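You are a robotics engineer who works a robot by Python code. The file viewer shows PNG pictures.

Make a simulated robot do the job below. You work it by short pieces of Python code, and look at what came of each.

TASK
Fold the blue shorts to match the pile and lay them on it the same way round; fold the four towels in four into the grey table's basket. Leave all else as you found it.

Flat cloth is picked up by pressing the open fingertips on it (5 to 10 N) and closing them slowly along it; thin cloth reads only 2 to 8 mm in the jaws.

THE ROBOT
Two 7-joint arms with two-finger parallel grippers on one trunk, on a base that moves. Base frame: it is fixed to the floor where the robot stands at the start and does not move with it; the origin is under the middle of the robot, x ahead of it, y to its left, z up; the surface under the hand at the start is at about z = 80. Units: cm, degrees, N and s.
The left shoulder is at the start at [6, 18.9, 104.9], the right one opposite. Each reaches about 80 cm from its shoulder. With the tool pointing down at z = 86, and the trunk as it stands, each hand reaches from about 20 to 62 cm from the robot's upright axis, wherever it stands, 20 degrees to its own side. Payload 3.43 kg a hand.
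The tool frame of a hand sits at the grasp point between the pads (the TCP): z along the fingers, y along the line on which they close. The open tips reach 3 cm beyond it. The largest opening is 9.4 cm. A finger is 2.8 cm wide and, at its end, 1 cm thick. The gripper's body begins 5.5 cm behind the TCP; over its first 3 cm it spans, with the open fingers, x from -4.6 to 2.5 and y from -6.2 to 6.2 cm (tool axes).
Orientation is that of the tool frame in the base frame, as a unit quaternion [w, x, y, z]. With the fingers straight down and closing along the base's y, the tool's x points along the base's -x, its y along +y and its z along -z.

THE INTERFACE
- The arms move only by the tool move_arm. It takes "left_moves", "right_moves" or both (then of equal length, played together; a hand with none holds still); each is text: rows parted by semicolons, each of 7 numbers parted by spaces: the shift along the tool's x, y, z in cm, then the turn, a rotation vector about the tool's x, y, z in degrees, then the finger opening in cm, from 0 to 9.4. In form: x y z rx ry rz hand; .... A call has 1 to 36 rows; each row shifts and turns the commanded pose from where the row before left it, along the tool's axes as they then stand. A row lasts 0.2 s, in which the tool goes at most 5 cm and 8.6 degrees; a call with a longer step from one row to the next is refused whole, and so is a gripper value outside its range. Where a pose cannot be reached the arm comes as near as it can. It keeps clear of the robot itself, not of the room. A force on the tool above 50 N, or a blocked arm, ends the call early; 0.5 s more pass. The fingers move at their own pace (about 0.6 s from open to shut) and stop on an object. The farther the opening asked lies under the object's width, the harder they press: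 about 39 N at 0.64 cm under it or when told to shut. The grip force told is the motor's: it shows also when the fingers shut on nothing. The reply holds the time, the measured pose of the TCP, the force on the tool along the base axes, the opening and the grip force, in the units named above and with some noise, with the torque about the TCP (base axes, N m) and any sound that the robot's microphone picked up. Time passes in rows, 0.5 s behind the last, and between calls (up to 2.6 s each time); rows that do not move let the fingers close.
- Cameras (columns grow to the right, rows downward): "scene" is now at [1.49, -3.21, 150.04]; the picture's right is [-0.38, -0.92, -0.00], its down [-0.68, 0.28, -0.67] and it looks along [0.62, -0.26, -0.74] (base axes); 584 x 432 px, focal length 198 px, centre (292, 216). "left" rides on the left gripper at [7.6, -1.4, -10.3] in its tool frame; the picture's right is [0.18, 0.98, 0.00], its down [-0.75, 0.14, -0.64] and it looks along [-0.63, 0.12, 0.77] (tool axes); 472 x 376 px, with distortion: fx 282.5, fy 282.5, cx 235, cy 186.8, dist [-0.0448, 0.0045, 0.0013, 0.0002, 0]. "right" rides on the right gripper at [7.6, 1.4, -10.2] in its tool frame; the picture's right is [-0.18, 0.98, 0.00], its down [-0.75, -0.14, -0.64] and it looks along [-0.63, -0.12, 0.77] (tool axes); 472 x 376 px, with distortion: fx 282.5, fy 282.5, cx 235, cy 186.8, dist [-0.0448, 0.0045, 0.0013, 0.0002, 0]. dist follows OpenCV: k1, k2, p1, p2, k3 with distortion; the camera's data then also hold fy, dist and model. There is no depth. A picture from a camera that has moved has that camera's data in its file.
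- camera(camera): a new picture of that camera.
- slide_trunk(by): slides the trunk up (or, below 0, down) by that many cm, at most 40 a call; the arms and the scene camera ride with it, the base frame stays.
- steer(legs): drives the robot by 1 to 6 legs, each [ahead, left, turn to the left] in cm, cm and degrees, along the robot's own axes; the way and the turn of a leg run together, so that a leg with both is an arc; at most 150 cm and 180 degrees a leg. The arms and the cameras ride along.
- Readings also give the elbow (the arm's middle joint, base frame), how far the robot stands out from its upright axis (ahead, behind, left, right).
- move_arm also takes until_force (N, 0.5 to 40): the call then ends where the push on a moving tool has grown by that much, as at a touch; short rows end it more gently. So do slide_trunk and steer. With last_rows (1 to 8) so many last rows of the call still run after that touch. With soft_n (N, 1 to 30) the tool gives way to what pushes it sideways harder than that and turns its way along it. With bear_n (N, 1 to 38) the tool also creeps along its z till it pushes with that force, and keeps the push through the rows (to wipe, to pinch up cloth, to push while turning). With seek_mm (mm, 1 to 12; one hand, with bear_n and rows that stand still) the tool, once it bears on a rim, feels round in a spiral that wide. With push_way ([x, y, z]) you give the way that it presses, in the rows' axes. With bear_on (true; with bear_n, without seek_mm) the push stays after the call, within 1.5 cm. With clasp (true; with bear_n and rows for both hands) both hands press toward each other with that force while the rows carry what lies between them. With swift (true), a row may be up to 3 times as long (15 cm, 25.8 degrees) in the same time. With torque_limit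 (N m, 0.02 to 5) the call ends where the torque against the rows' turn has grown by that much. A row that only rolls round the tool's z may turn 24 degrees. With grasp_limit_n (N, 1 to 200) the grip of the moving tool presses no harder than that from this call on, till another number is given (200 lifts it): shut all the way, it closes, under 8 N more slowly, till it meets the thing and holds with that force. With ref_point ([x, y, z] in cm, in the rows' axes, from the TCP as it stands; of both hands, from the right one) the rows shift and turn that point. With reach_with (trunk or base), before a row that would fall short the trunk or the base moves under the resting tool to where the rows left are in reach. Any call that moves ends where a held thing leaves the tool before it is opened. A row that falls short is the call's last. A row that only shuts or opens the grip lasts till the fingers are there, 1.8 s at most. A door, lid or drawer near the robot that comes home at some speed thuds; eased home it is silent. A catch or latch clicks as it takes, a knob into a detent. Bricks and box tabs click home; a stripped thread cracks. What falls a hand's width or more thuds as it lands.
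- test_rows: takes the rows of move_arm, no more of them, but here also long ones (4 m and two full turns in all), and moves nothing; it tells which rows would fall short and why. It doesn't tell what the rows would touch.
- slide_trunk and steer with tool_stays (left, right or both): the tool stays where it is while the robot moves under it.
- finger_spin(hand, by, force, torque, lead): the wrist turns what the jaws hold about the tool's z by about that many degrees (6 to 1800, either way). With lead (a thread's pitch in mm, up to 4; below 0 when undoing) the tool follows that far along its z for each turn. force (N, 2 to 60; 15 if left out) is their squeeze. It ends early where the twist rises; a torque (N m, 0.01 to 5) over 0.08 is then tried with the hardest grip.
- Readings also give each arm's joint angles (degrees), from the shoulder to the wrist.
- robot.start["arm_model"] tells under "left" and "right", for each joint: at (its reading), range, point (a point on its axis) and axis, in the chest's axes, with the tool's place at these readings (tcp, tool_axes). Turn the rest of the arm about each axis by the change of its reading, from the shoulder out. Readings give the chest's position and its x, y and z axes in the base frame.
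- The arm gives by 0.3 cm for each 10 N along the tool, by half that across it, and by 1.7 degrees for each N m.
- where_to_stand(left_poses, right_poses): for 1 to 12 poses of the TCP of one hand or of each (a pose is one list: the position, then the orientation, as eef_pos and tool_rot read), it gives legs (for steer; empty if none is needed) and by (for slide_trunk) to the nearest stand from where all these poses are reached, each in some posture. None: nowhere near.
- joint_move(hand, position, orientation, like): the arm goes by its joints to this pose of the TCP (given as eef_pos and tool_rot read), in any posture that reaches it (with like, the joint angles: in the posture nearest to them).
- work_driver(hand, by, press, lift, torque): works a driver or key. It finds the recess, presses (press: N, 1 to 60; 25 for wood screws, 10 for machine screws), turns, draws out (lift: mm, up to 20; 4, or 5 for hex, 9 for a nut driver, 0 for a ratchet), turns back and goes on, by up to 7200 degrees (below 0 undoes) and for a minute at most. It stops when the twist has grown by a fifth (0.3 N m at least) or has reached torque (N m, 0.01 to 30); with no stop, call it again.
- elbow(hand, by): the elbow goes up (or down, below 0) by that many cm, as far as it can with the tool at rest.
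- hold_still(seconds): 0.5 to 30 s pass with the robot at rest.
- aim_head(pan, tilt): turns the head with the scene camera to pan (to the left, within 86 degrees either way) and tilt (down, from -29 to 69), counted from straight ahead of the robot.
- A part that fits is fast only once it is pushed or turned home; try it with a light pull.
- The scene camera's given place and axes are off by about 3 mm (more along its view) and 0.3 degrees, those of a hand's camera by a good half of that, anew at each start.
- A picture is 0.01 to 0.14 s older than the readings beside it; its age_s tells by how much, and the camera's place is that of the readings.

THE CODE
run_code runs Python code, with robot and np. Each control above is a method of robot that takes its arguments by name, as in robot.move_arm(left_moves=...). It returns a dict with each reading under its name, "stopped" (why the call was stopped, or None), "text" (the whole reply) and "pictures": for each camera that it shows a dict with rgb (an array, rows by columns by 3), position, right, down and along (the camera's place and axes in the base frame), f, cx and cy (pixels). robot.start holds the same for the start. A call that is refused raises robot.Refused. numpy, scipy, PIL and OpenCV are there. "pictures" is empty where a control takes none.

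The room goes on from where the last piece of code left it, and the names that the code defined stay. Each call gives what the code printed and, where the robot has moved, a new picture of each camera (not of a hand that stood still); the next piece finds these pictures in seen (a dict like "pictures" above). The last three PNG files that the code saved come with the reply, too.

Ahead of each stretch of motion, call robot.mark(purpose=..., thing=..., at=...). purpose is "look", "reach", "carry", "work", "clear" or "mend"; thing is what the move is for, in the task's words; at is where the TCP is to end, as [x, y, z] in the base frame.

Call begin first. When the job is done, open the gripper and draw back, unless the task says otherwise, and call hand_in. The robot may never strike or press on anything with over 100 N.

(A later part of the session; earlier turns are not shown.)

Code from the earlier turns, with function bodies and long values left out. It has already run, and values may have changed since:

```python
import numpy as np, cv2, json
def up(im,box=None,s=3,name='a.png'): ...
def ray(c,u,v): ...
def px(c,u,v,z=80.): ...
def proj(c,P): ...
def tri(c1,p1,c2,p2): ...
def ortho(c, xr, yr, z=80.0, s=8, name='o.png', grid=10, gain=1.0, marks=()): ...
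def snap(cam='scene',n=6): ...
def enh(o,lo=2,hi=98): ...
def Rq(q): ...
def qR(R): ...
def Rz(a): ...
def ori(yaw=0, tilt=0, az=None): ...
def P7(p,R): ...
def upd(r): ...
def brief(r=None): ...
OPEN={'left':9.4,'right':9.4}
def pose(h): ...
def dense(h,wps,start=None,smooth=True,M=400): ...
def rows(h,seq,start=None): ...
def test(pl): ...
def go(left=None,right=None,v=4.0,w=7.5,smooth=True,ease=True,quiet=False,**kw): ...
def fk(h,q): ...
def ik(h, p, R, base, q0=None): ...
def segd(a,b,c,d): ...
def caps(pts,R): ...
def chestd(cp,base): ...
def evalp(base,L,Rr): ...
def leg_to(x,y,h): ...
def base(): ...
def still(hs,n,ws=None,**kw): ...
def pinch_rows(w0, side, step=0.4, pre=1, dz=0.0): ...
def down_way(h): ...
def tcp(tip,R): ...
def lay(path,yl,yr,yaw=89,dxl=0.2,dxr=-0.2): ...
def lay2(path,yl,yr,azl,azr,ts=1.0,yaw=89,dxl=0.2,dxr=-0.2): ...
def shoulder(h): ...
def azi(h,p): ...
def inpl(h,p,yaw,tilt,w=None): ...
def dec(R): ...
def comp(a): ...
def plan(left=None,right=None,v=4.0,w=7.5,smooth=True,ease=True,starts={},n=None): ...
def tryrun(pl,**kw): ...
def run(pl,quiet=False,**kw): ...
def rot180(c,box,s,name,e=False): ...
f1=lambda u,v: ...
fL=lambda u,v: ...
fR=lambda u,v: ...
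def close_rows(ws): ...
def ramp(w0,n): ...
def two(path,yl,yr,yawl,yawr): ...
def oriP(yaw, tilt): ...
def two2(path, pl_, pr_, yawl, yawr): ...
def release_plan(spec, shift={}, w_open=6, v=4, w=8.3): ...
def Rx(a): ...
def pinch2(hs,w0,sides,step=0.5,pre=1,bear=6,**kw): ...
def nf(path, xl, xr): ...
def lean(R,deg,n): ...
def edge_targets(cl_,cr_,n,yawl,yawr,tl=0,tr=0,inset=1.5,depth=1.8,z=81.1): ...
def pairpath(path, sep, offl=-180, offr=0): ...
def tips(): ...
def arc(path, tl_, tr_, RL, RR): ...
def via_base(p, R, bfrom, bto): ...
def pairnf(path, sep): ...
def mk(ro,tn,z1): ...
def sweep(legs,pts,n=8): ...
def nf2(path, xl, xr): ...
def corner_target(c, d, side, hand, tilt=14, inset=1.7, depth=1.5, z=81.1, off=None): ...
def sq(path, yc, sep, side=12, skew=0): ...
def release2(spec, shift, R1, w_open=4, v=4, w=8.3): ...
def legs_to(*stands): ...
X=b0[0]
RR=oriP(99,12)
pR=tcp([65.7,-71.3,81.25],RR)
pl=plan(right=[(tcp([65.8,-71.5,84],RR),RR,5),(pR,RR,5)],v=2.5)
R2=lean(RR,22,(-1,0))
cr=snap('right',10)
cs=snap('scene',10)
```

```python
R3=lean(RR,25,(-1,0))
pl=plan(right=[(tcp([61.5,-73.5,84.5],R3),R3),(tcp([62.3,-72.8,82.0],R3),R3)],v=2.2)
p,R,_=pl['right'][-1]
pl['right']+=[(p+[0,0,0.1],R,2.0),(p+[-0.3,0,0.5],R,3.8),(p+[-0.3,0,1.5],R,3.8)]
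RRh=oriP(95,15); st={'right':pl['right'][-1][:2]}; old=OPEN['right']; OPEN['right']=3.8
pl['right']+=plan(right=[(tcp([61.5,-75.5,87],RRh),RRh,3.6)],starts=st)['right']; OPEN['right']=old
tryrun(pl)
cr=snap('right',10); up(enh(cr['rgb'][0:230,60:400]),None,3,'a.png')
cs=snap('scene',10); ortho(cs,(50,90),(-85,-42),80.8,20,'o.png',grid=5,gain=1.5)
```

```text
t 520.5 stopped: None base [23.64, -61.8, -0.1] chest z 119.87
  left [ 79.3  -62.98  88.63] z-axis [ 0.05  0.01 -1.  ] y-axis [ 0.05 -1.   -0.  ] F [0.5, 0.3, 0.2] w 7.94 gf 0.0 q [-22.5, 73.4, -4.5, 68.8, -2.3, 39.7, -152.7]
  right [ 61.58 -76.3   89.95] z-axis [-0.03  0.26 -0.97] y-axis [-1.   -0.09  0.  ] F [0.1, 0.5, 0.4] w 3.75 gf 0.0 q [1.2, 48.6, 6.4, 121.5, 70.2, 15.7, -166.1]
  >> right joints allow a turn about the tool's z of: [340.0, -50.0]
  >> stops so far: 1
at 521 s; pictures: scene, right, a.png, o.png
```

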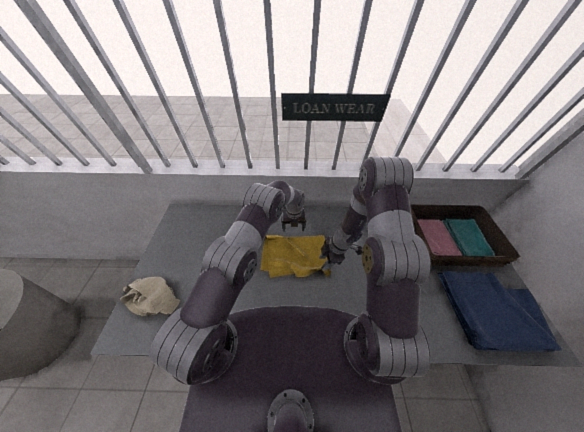

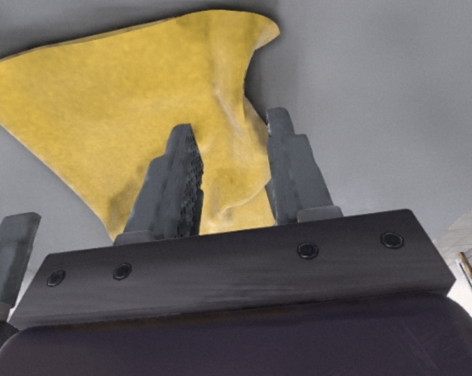

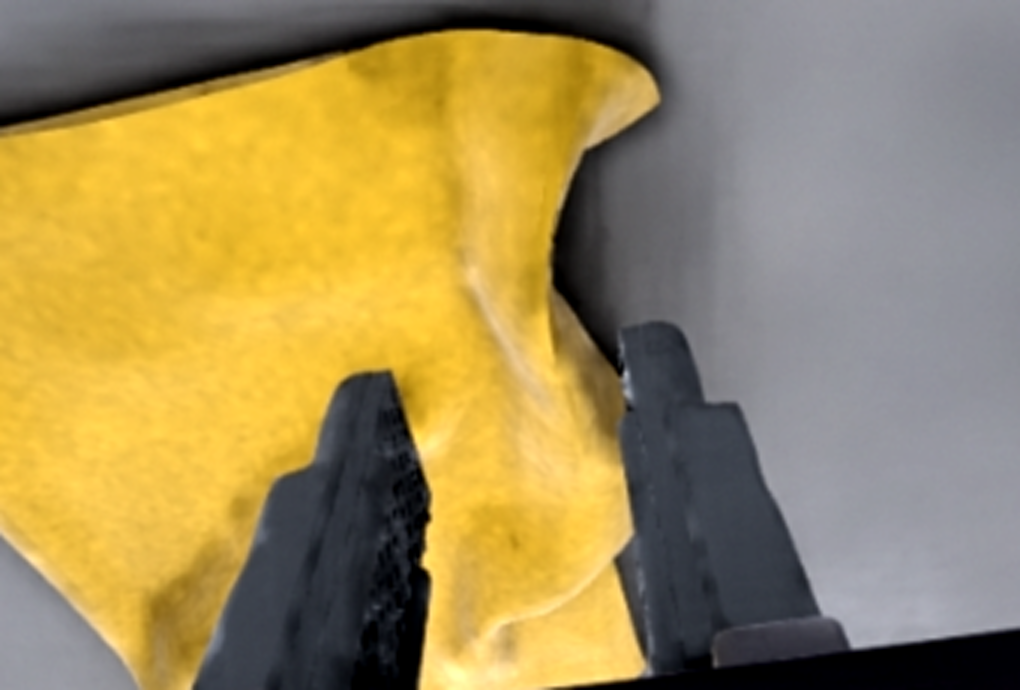

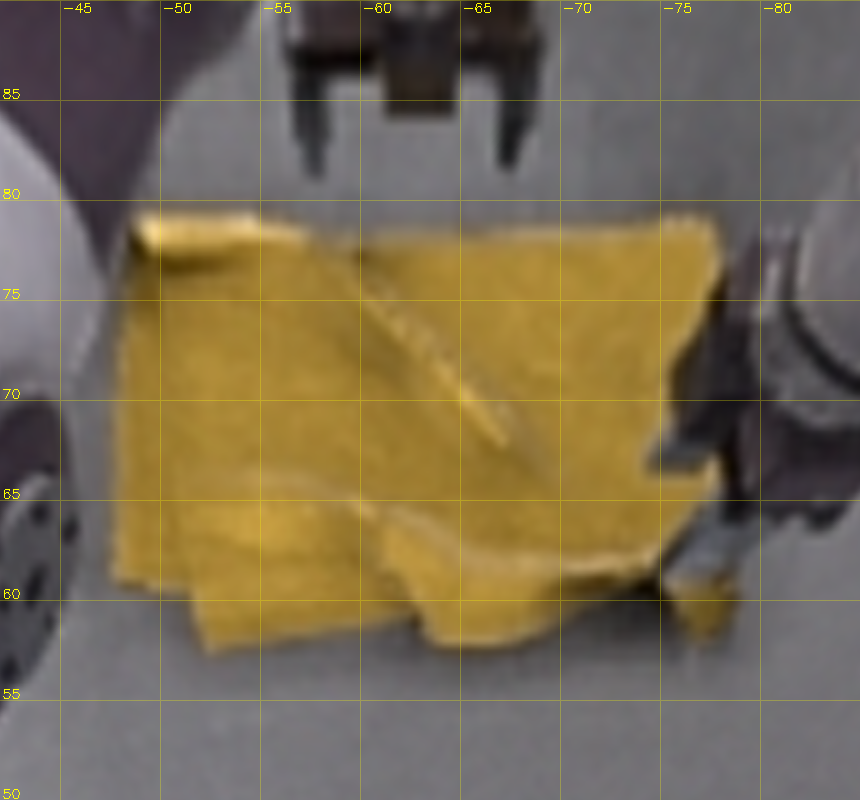

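```python
pL,RL,sL=corner_target((57.6,-52.8),-81,1,'left',15,inset=1.8,depth=1.2,z=81.3)
RR=lean(oriP(78,15),6,(-1,0)); pR=tcp([58.6,-77,84.5],RR)
a,Ra=pose('left'); b,Rb=pose('right')
robot.mark(purpose='mend',thing='yellow towel',at=[float(x) for x in pR])
tryrun(plan(left=[(a+[-6,4,1.5],ori(-150,-3,0),6),(pL+[0,0,3.5],RL,3.6)],right=[((b+pR)/2,lean(oriP(87,15),3,(-1,0)),3.6),(pR,RR,3.6)]))
cr=snap('right',10); up(enh(cr['rgb'][0:200,100:380]),None,4,'a.png')
cl=snap('left',6); ortho(cl,(52,68),(-62,-46),80.4,40,'b.png',grid=2)
```

```text
t 524.0 stopped: None base [23.64, -61.8, -0.1] chest z 119.64
  left [ 58.93 -53.64  87.64] z-axis [ 0.09 -0.25 -0.96] y-axis [0.99 0.15 0.06] F [0.6, 0.5, 0.2] w 3.75 gf 0.1 q [-11.4, 15.1, 66.7, 90.6, 93.9, 13.1, -162.8]
  right [ 58.74 -77.61  87.37] z-axis [-0.05  0.25 -0.97] y-axis [-0.97  0.21  0.1 ] F [-0.2, 0.4, 0.7] w 3.75 gf 0.1 q [3.7, 41.6, 26.0, 113.0, 78.3, 14.6, -159.5]
  >> left joints allow a turn about the tool's z of: [50.0, -360.0]
  >> right joints allow a turn about the tool's z of: [340.0, -60.0]
  >> stops so far: 1
at 524 s; pictures: scene, right, left, a.png, b.png
```

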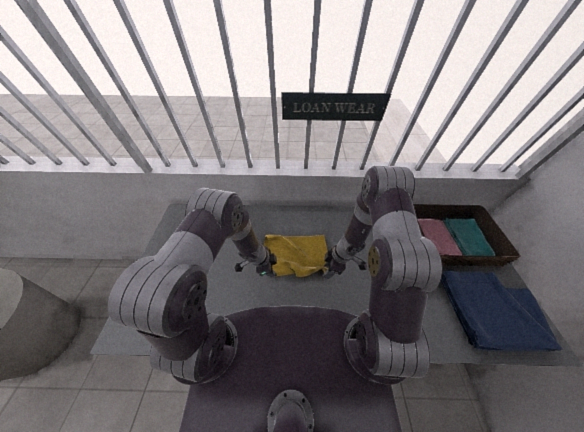

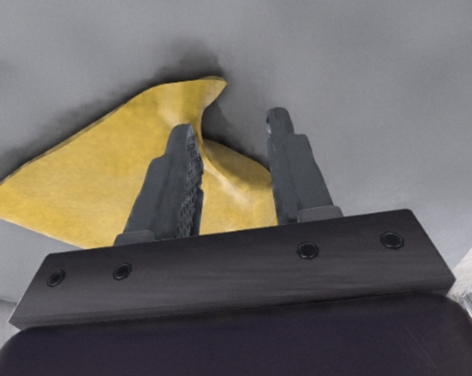

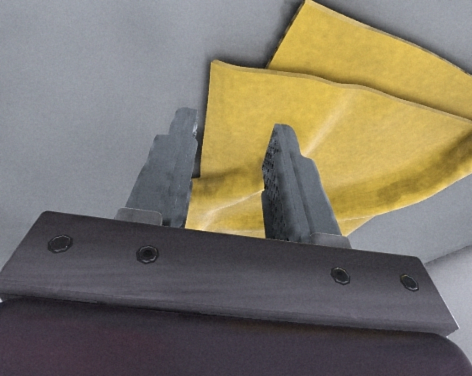

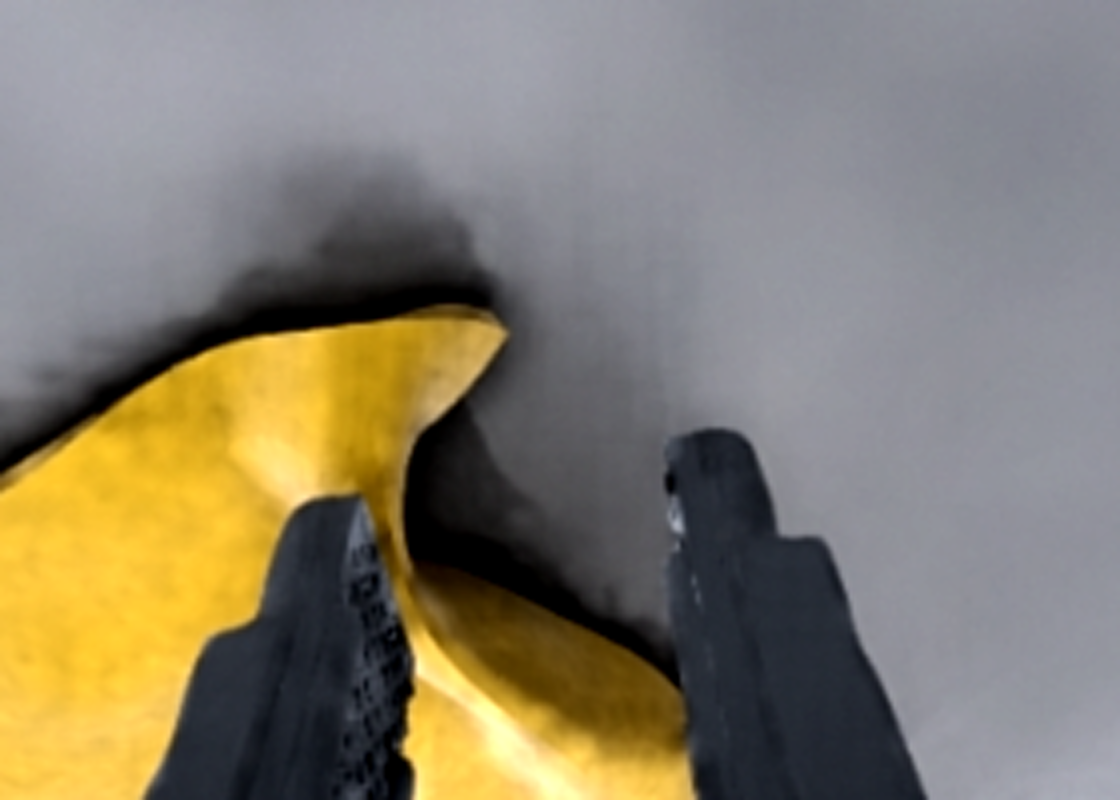

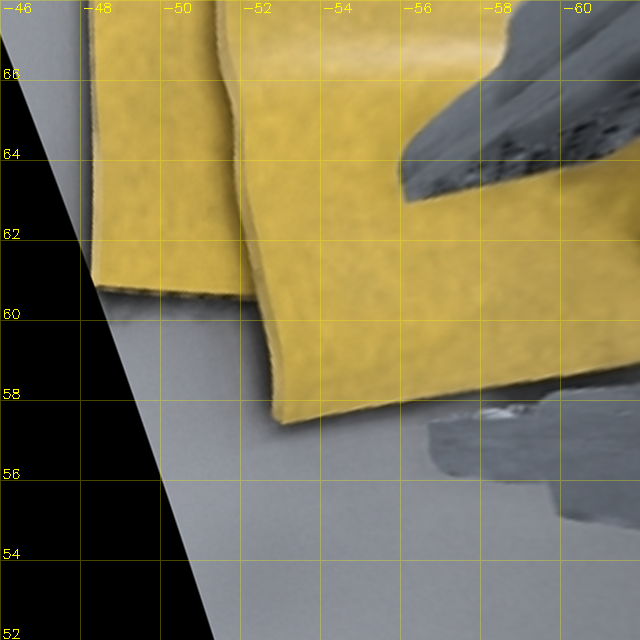

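```python
print([np.round(px(cr,226,83,z),1) for z in (81,82,83)])
pL,RL,sL=corner_target((60.85,-48.35),-93,1,'left',13,inset=1.5,depth=1.2,z=81.3)
RR=oriP(88,14); a,Ra=pose('left')
W=[(54.3,-76.8,83.2),(54.8,-76.8,81.4),(61,-76.6,81.4),(67.8,-76.4,81.45),(66.3,-76.6,84.0),(62.5,-76.6,85)]
Lw=[(a+(pL+[0,0,2.5]-a)*f,RL,3.6) for f in (0.2,0.35,0.6,0.8,0.9,1)]
pl=plan(left=Lw,right=[(tcp(w,RR),RR,3.6) for w in W],v=3)
robot.mark(purpose='mend',thing='yellow towel',at=[62.5,-77.3,88])
print(len(pl['left']),test(pl))
```

```text
[array([ 58.1, -77.9,  81. ]), array([ 57.9, -78.5,  82. ]), array([ 57.8, -79.1,  83. ])]
10 every row is in reach
at 524 s; pictures: scene
```

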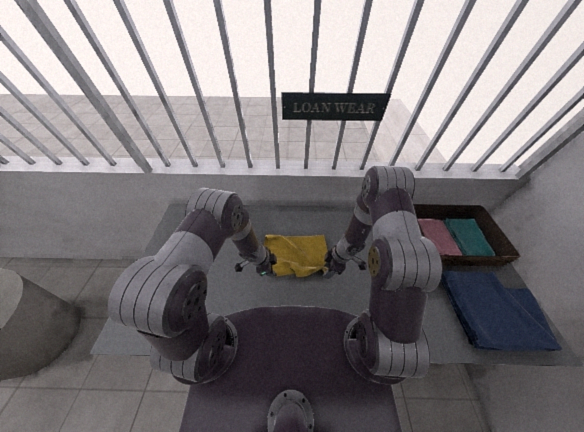

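```python
RRs=lean(oriP(86,14),7,(-1,0))
def chain(*parts):
    # parts: dict(left=..,right=..,v=..) played one after another in one call
    out=None; st={}; old=dict(OPEN)
    for p in parts:
        q=plan(starts=st,**p); st={h:q[h][-1][:2] for h in q}
        for h in q: OPEN[h]=q[h][-1][2]
        out=q if out is None else {h:out[h]+q[h] for h in q}
    OPEN.update(old); return out
f=lambda k:(a+(pL+[0,0,2.5]-a)*k,RL,3.6)
pl=chain(dict(left=[f(0.2),f(0.35)],right=[(tcp((54.6,-77,83.6),RRs),RRs,3.6),(tcp((54.6,-77,81.7),RRs),RRs,3.6)],v=2.2),
         dict(left=[f(0.8)],right=[(tcp((67.8,-76.5,81.75),RRs),RRs,3.6)],v=3),
         dict(left=[f(0.9),f(1)],right=[(tcp((66.3,-76.6,84),RR),RR,3.6),(tcp((62.5,-76.6,84.8),RR),RR,3.6)],v=3))
tryrun(pl)
cr=snap('right',8); ortho(cr,(56,74),(-84,-66),80.4,40,'a.png',grid=2)
```

```text
t 527.1 stopped: None base [23.65, -61.8, -0.1] chest z 119.76
  left [ 61.75 -49.17  86.7 ] z-axis [ 0.04 -0.23 -0.97] y-axis [ 1.   -0.05  0.05] F [0.9, 0.3, -0.4] w 3.75 gf 0.1 q [-2.6, 23.1, 60.5, 85.8, 61.2, 15.1, -150.3]
  right [ 62.49 -77.4   87.73] z-axis [ 0.01  0.25 -0.97] y-axis [-1.    0.04 -0.  ] F [-0.1, 0.4, 0.4] w 3.75 gf 0.1 q [2.8, 36.6, 35.4, 101.3, 65.2, 15.7, -155.4]
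  >> left joints allow a turn about the tool's z of: [50.0, -360.0]
  >> right joints allow a turn about the tool's z of: [340.0, -50.0]
  >> stops so far: 1
at 527 s; pictures: scene, right, left, a.png
```

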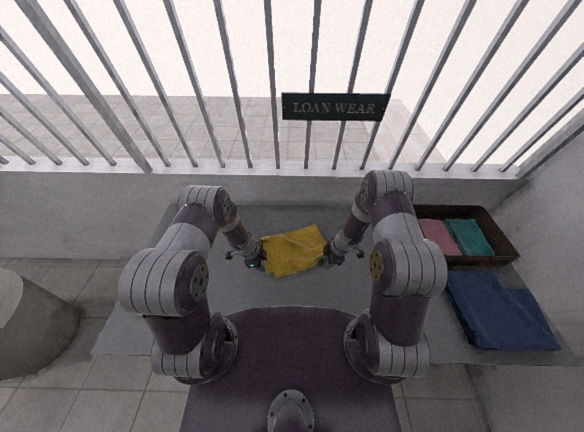

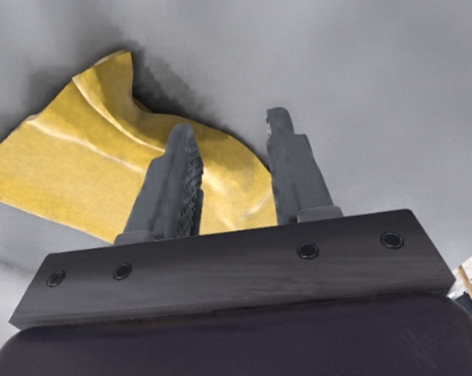

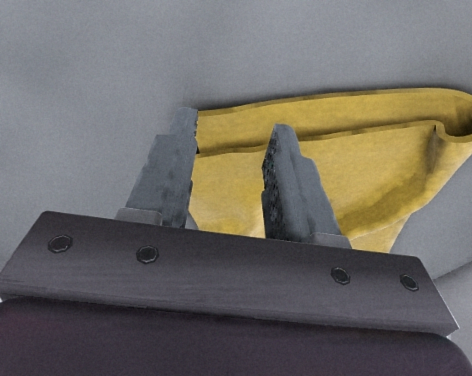

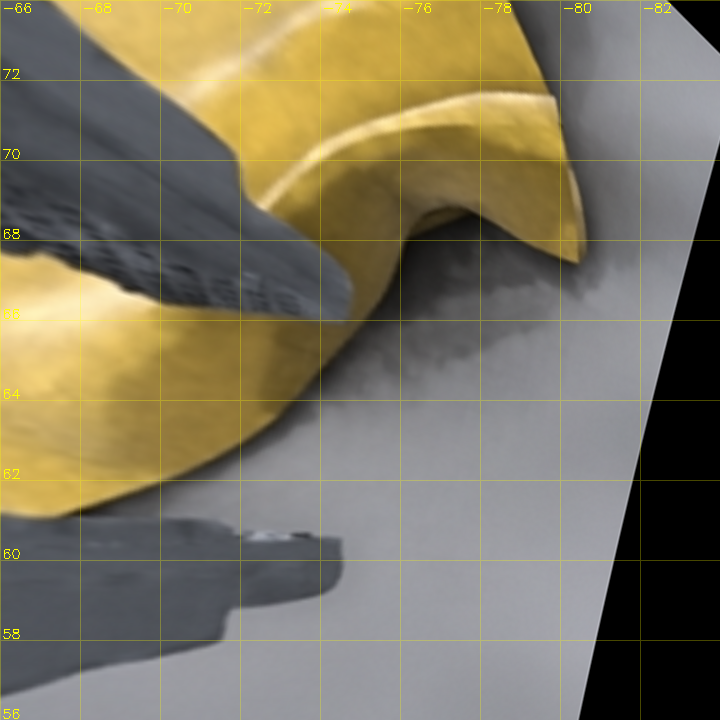

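```python
cs=snap('scene',8); ortho(cs,(50,90),(-85,-42),80.5,20,'o.png',grid=5,gain=1.5)
pR,RR,sR=corner_target((67.4,-80.4),76,-1,'right',14,inset=0.9,depth=1.2,z=81.4)
pL,RL,sL=corner_target((57.0,-54.5),-72,1,'left',15,inset=1.7,depth=1.2,z=81.3)
robot.mark(purpose='mend',thing='yellow towel',at=[float(x) for x in pR])
tryrun(plan(left=[(pL+[0,0,3],RL,3.6)],right=[(pR+[0,0,3.5],RR,3.6)],v=2.5))
cr=snap('right',8); up(enh(cr['rgb'][0:200,100:380]),None,4,'a.png')
cl=snap('left',6); ortho(cl,(50,66),(-64,-48),80.4,40,'b.png',grid=2)
```

```text
t 528.3 stopped: None base [23.64, -61.8, -0.1] chest z 119.76
  left [ 58.28 -55.16  87.28] z-axis [ 0.13 -0.23 -0.97] y-axis [0.95 0.31 0.05] F [0.9, 0.3, -0.1] w 3.75 gf 0.0 q [-16.1, 6.3, 80.5, 81.7, 86.7, 10.6, -141.7]
  right [ 68.5  -80.55  87.71] z-axis [ 0.1   0.23 -0.97] y-axis [-0.97  0.24 -0.05] F [0.2, 0.5, 0.6] w 3.75 gf 0.1 q [6.7, 44.5, 25.5, 97.3, 59.2, 15.9, -140.9]
  >> left joints allow a turn about the tool's z of: [60.0, -360.0]
  >> right joints allow a turn about the tool's z of: [320.0, -60.0]
  >> stops so far: 1
at 528 s; pictures: scene, right, left, o.png, a.png, b.png
```

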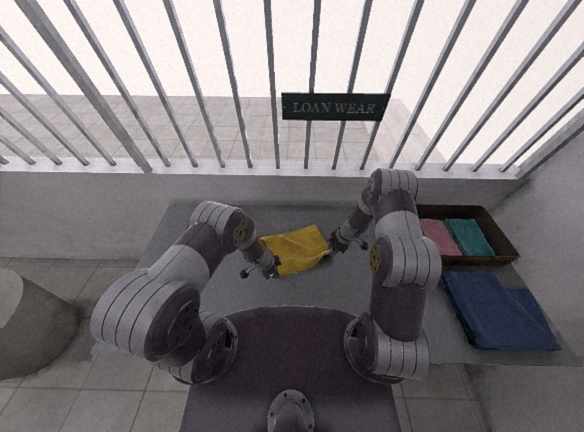

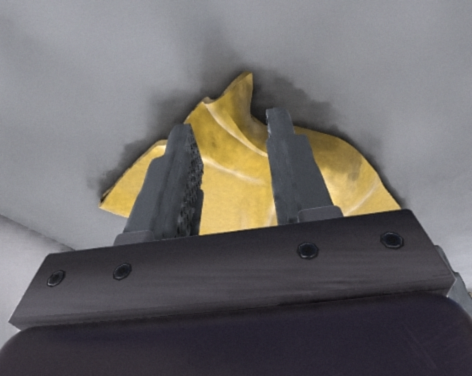

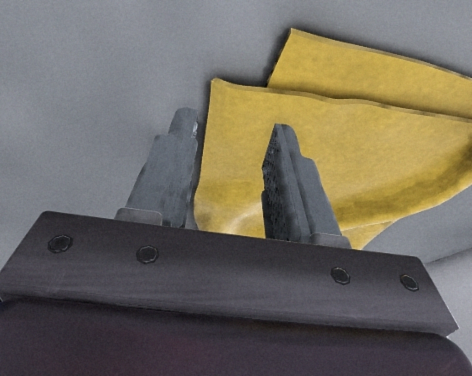

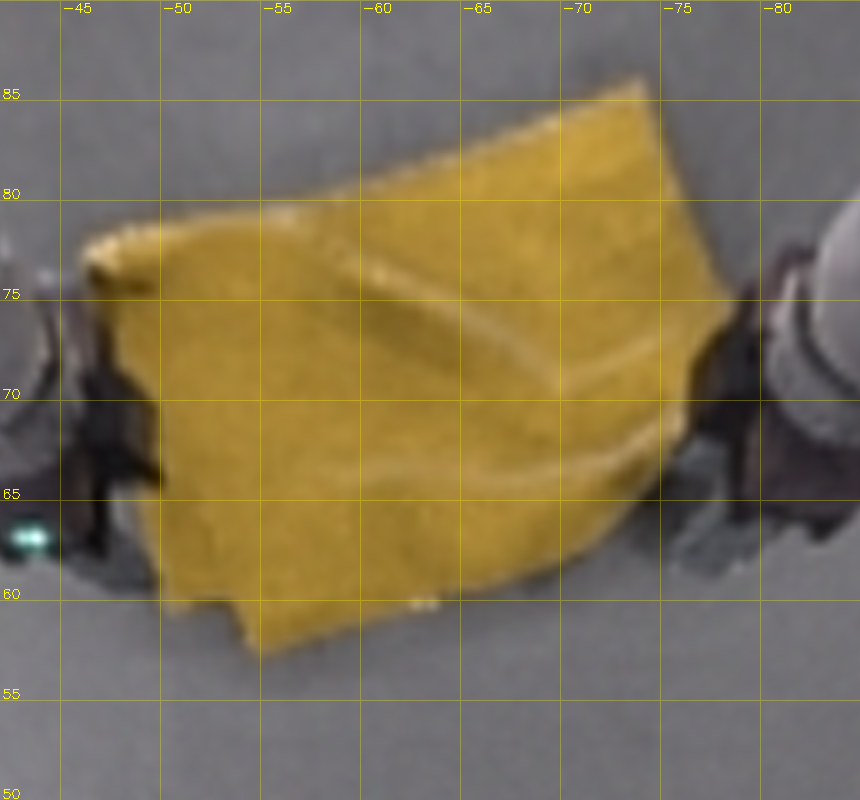

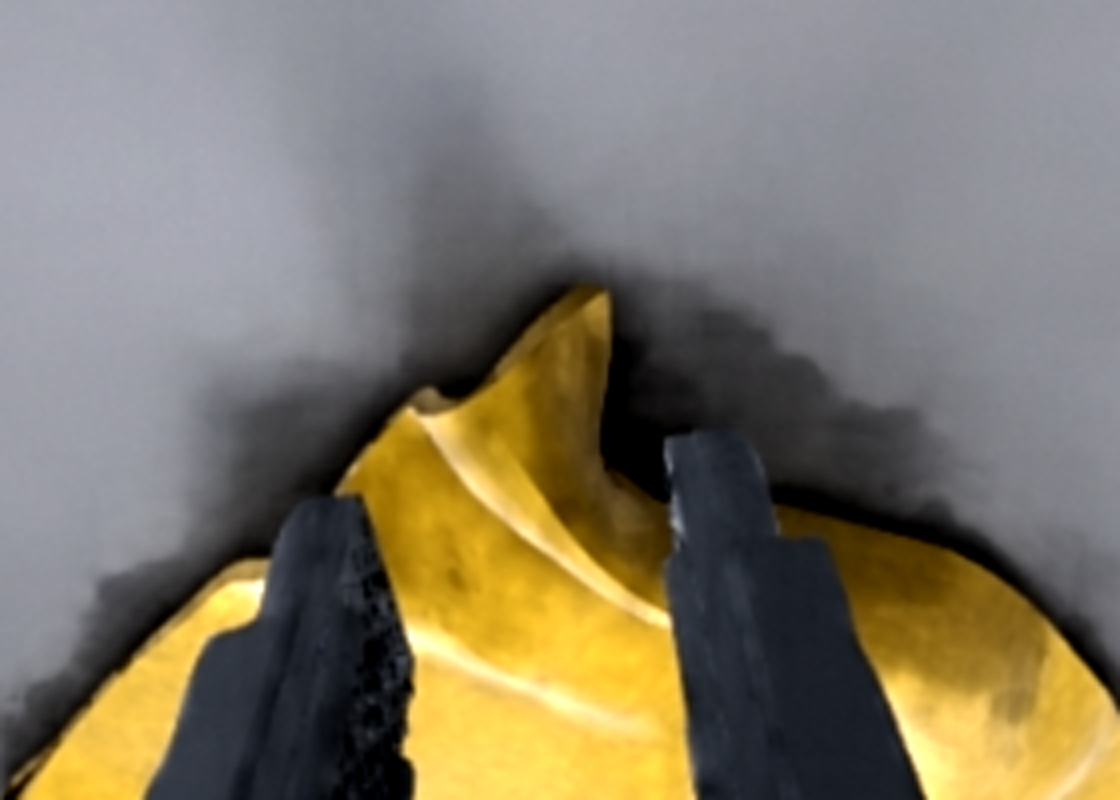

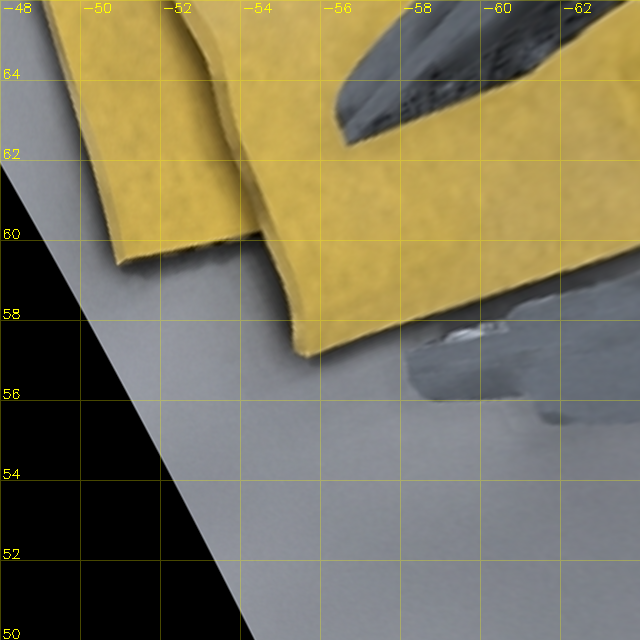

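```python
for z in (80.4,81.4,82.4): print(z,np.round(px(cr,251,72,z),1),np.round(px(cr,251,117,z),1),np.round(px(cr,206,101,z),1),np.round(px(cr,222,95,z),1))
```

```text
80.4 [ 67.4 -80.5  80.4] [ 68.6 -77.3  80.4] [ 70.8 -79.8  80.4] [ 69.7 -79.8  80.4]
81.4 [ 67.2 -81.1  81.4] [ 68.4 -78.1  81.4] [ 70.4 -80.4  81.4] [ 69.3 -80.4  81.4]
82.4 [ 67.  -81.7  82.4] [ 68.1 -78.9  82.4] [ 70.  -81.1  82.4] [ 69.  -81.1  82.4]
at 528 s; pictures: none, as the robot has not moved
```

```python
pR,RR,sR=corner_target((67.4,-80.5),78,-1,'right',14,inset=1.0,depth=0.9,z=81.3)
if tryrun(plan(right=[(pR,RR,3.0)],v=2),quiet=True):
    cr=snap('right',8); up(enh(cr['rgb'][30:200,120:340]),None,5,'a.png')
```

```text
at 529 s; pictures: scene, right, a.png
```

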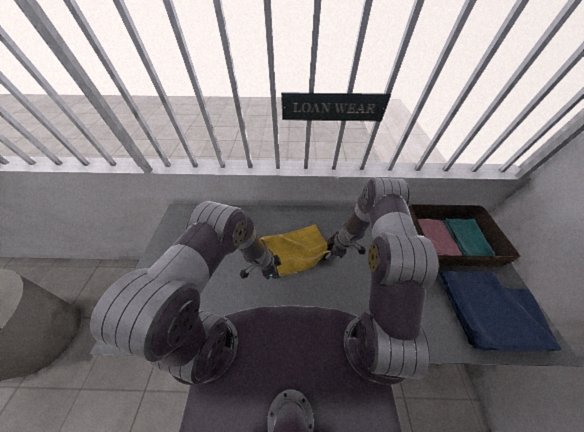

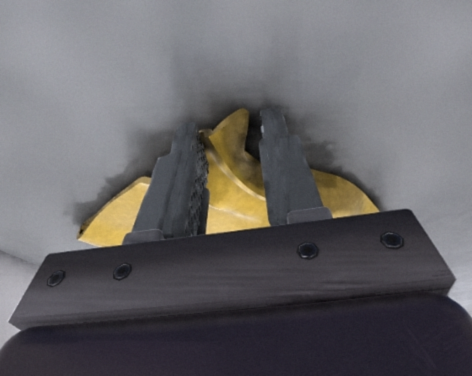

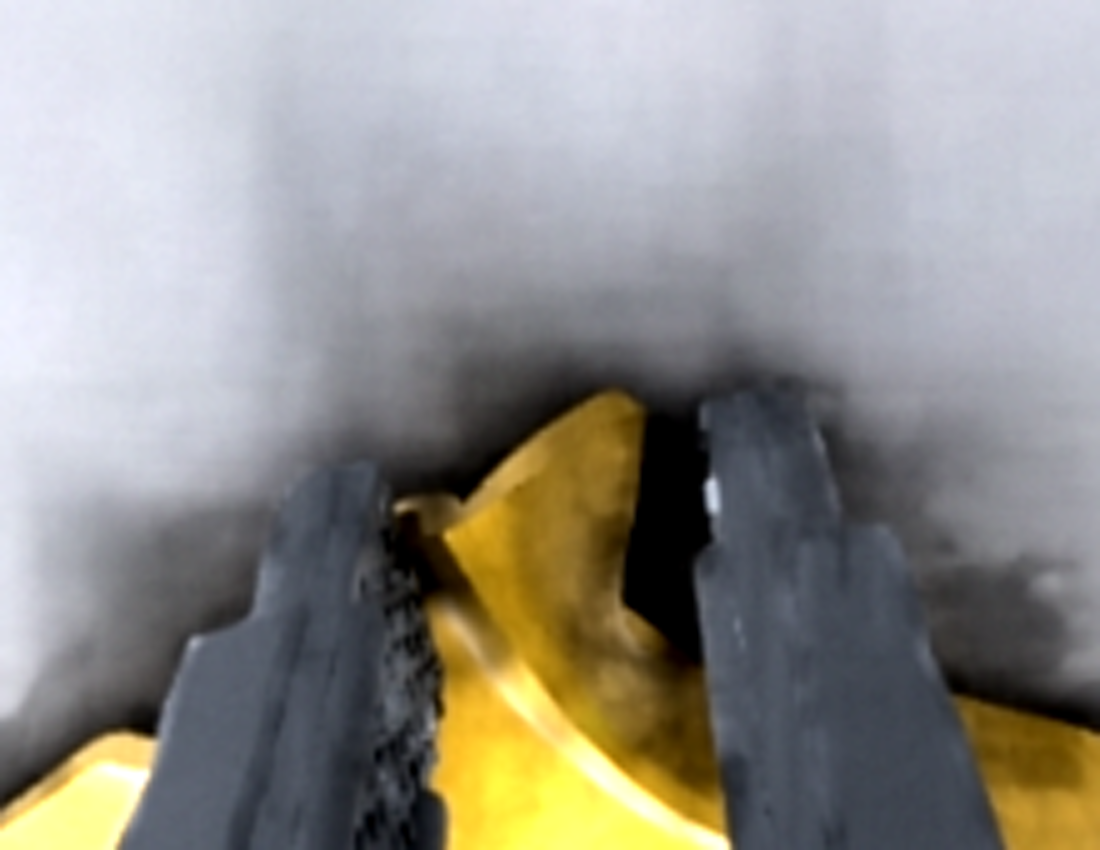

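```python
pL,RL,sL=corner_target((57.1,-55.6),-73,1,'left',16,inset=1.6,depth=1.1,z=81.3)
tryrun(plan(left=[(pL,RL,3.0+0.4)],v=2),quiet=True)
r=upd(robot.move_arm(left_moves=pinch_rows(3.4,sL,step=0.45,pre=5),right_moves=pinch_rows(3.0,sR,step=0.4,pre=5),bear_n=7)); OPEN['left']=OPEN['right']=0; brief()
tl_,tr_=tips(); print(tl_,tr_)
cr=snap('right',8); up(enh(cr['rgb'][30:200,120:340]),None,5,'a.png')
cl=snap('left',8); up(enh(cl['rgb'][30:200,130:350]),None,5,'b.png')
```

```text
t 532.8 stopped: None base [23.64, -61.8, -0.1] chest z 119.77
  left [ 59.58 -55.75  83.95] z-axis [ 0.13 -0.25 -0.96] y-axis [0.96 0.29 0.05] F [-0.6, -0.7, 7.4] w 0.37 gf 38.4 q [-15.6, 13.5, 85.2, 69.1, 86.5, 11.9, -142.8]
  right [ 69.26 -80.37  83.47] z-axis [ 0.1   0.22 -0.97] y-axis [-0.98  0.21 -0.05] F [-2.7, -0.1, 7.0] w 0.68 gf 11.5 q [6.1, 51.2, 28.4, 88.5, 60.9, 15.3, -144.1]
  >> left joints allow a turn about the tool's z of: [50.0, -360.0]
  >> right joints allow a turn about the tool's z of: [330.0, -60.0]
  >> stops so far: 1
[ 59.96537672 -56.50466206  81.0721588 ] [ 69.5561949  -79.70577081  80.55949005]
at 533 s; pictures: scene, right, left, a.png, b.png
```

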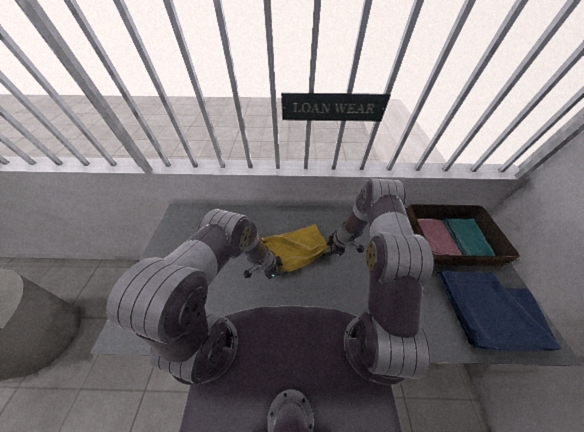

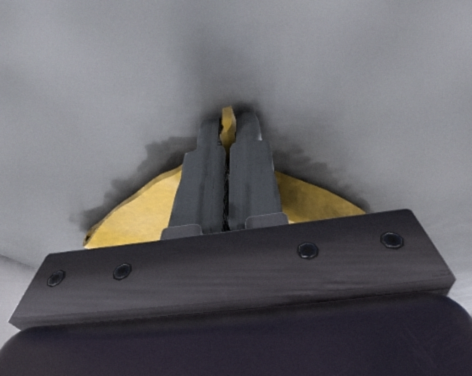

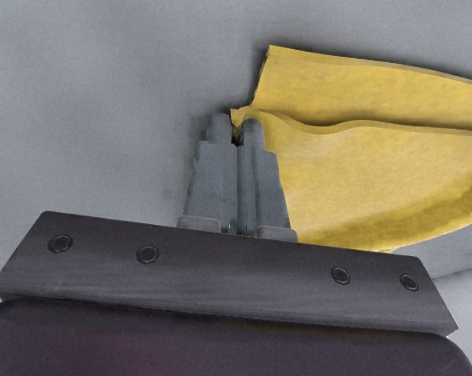

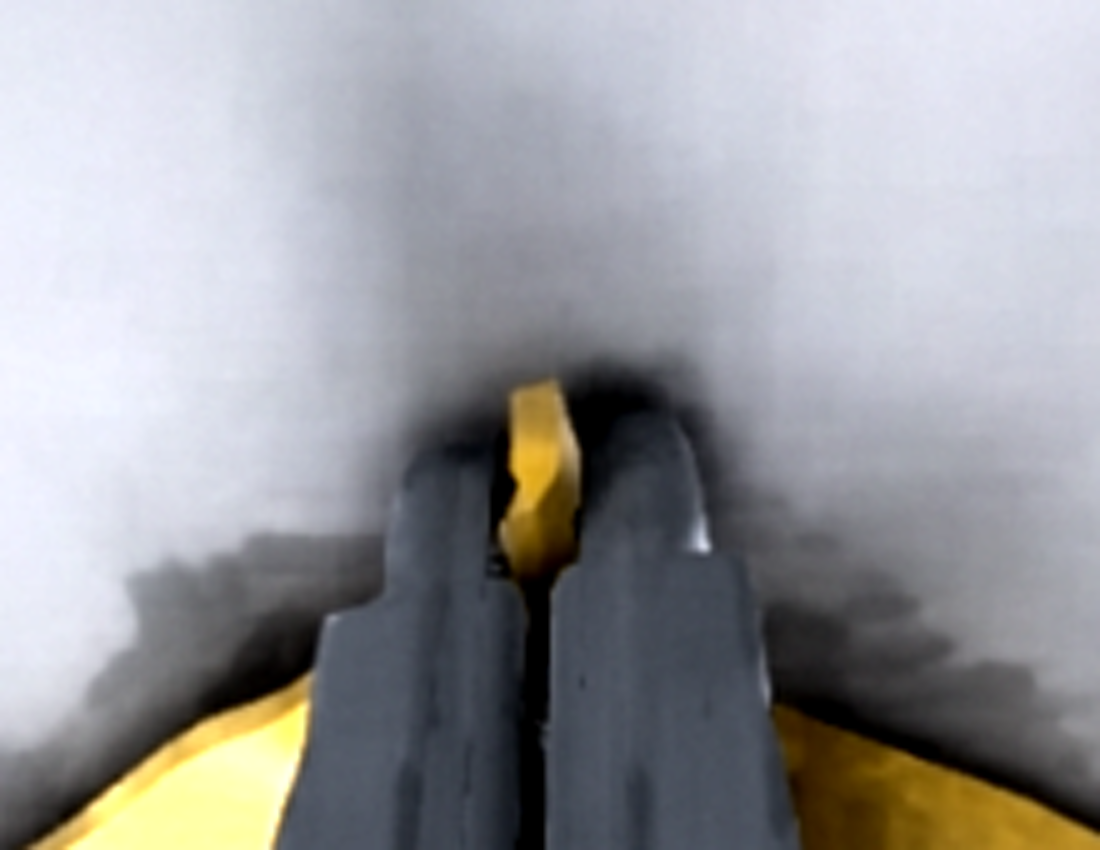

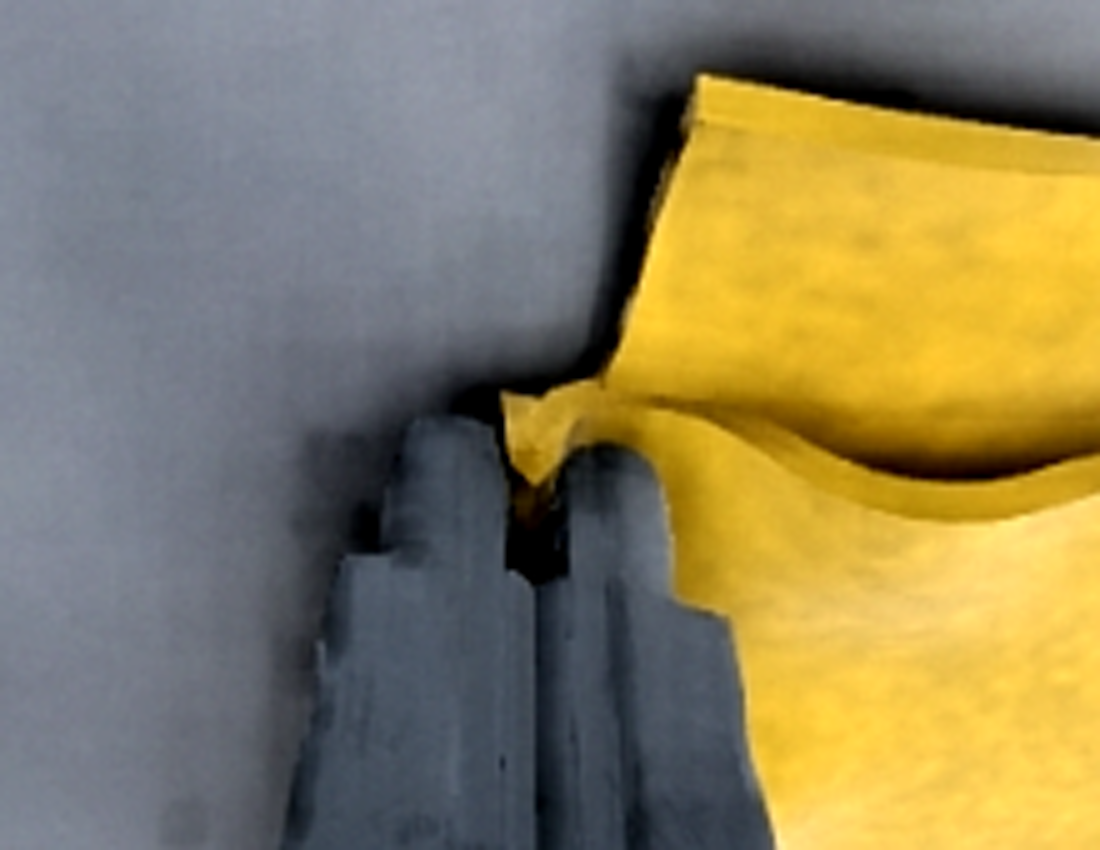

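```python
a,Ra=pose('left'); b,Rb=pose('right'); sep=26.4
L,Rr=sq([(65,91,0,-7,-67),(64,104,6,-2,-64),(60,114,12,0,-62.3),(X+34.5,121,15,0,-62)],-62,sep,side=14)
robot.mark(purpose='mend',thing='yellow towel',at=[float(x) for x in Rr[-1][0]])
# begin at the present spacing
L[0]=(L[0][0]+[0,-0.6,0],L[0][1]); Rr[0]=(Rr[0][0]+[0,0.6,0],Rr[0][1])
tryrun(plan(left=L,right=Rr,v=4))
robot.camera(camera='scene')
cs=snap('scene',3); up(enh(cs['rgb'][190:300,220:360]),None,7,'a.png')
cr=snap('right',4); up(enh(cr['rgb'][0:200,120:340]),None,4,'b.png')
```

```text
t 535.7 stopped: None base [23.65, -61.8, -0.1] chest z 120.0
  left [ 57.75 -48.28 123.6 ] z-axis [ 0.25 -0.24 -0.94] y-axis [0.97 0.   0.26] F [0.5, -4.0, -0.2] w 0.37 gf 39.6 q [-0.8, -14.5, 4.8, 125.8, 17.8, 50.2, -100.6]
  right [ 58.01 -75.93 123.65] z-axis [ 0.25  0.24 -0.94] y-axis [-0.97  0.   -0.26] F [0.5, 4.8, -0.3] w 0.65 gf 9.5 q [0.1, -14.0, 4.7, 125.4, 18.2, 50.2, -101.9]
  >> left joints allow a turn about the tool's z of: [70.0, -270.0]
  >> right joints allow a turn about the tool's z of: [270.0, -70.0]
  >> stops so far: 1
at 536 s; pictures: scene, right, left, a.png, b.png
```

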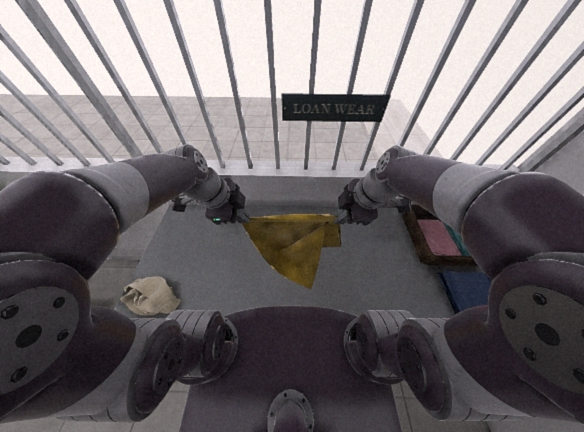

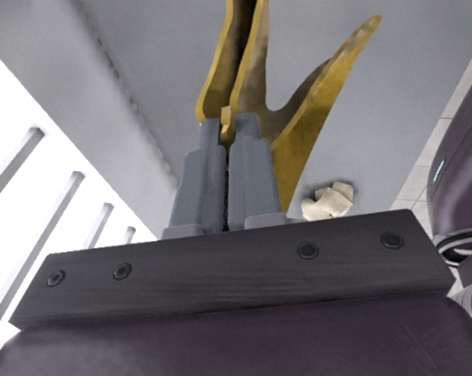

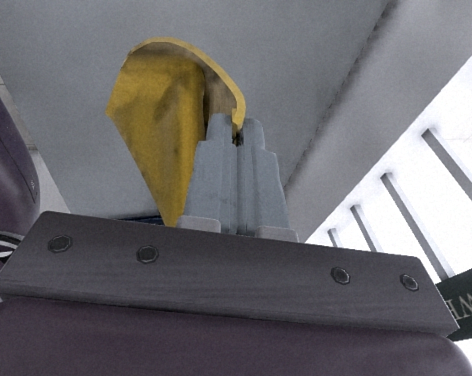

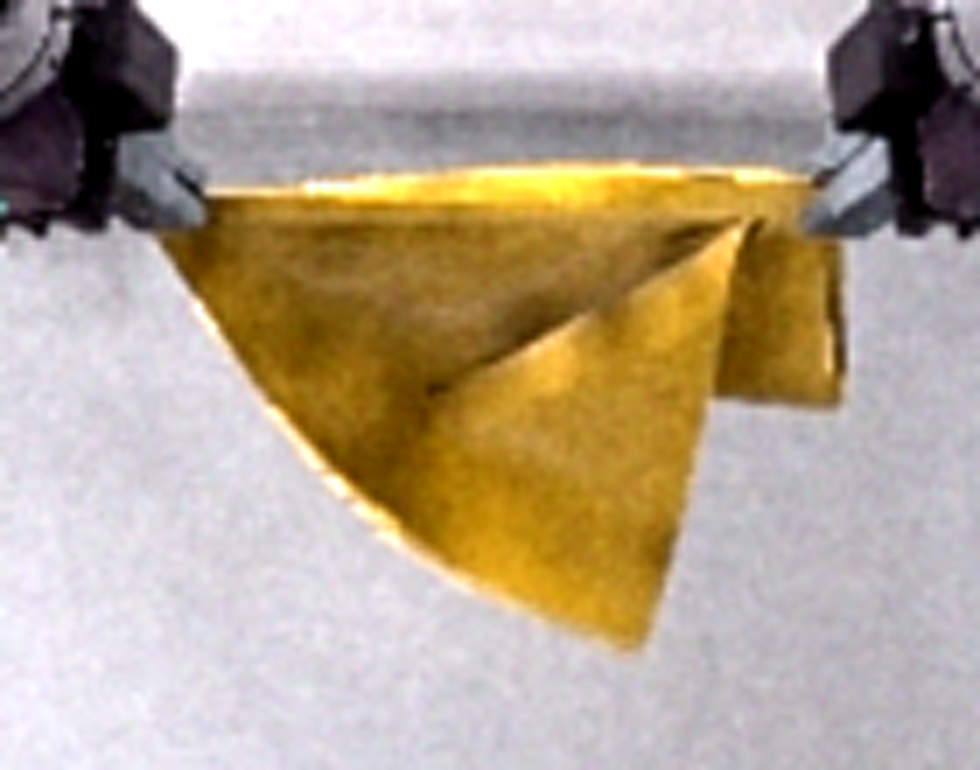

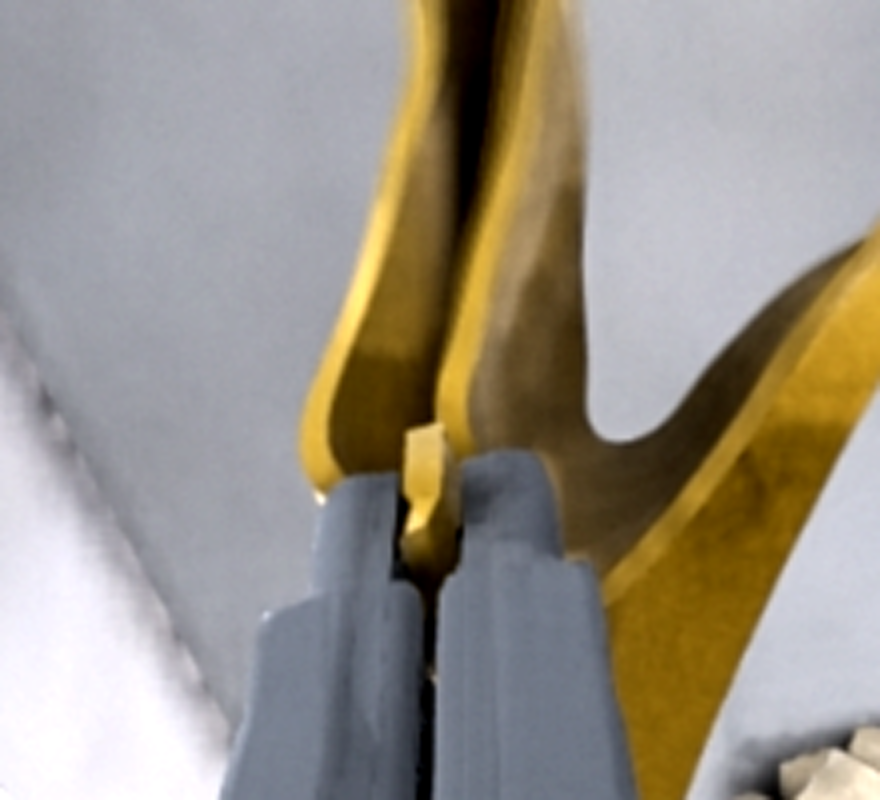

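```python
L,Rr=sq([(70,114,18),(72,106,16),(66,95,8),(60,86,2),(58,82.2,0)],-62,25.3,side=15)
robot.mark(purpose='mend',thing='yellow towel',at=[float(x) for x in Rr[-1][0]])
pl=plan(left=L,right=Rr,v=4)
if tryrun(pl):
    cr=snap('right',4); up(enh(cr['rgb'][30:200,100:340]),None,4,'b.png')
    cs=snap('scene',6); ortho(cs,(48,92),(-85,-40),80.8,18,'o.png',grid=5,gain=1.5)
```

```text
t 539.9 stopped: None base [23.64, -61.8, -0.1] chest z 119.83
  left [ 58.34 -48.34  85.16] z-axis [ 0.   -0.25 -0.97] y-axis [ 1. -0.  0.] F [0.8, 0.7, 0.6] w 0.37 gf 39.0 q [-0.2, 24.9, 61.5, 89.5, 76.1, 15.1, -165.3]
  right [ 58.1  -75.35  85.11] z-axis [ 0.    0.26 -0.96] y-axis [-1. -0. -0.] F [-0.1, 0.6, 1.0] w 0.62 gf 8.7 q [-0.2, 24.1, 63.1, 88.4, 74.6, 15.8, -164.1]
  >> left joints allow a turn about the tool's z of: [40.0, -360.0]
  >> right joints allow a turn about the tool's z of: [360.0, -40.0]
  >> stops so far: 1
at 540 s; pictures: scene, right, left, b.png, o.png
```

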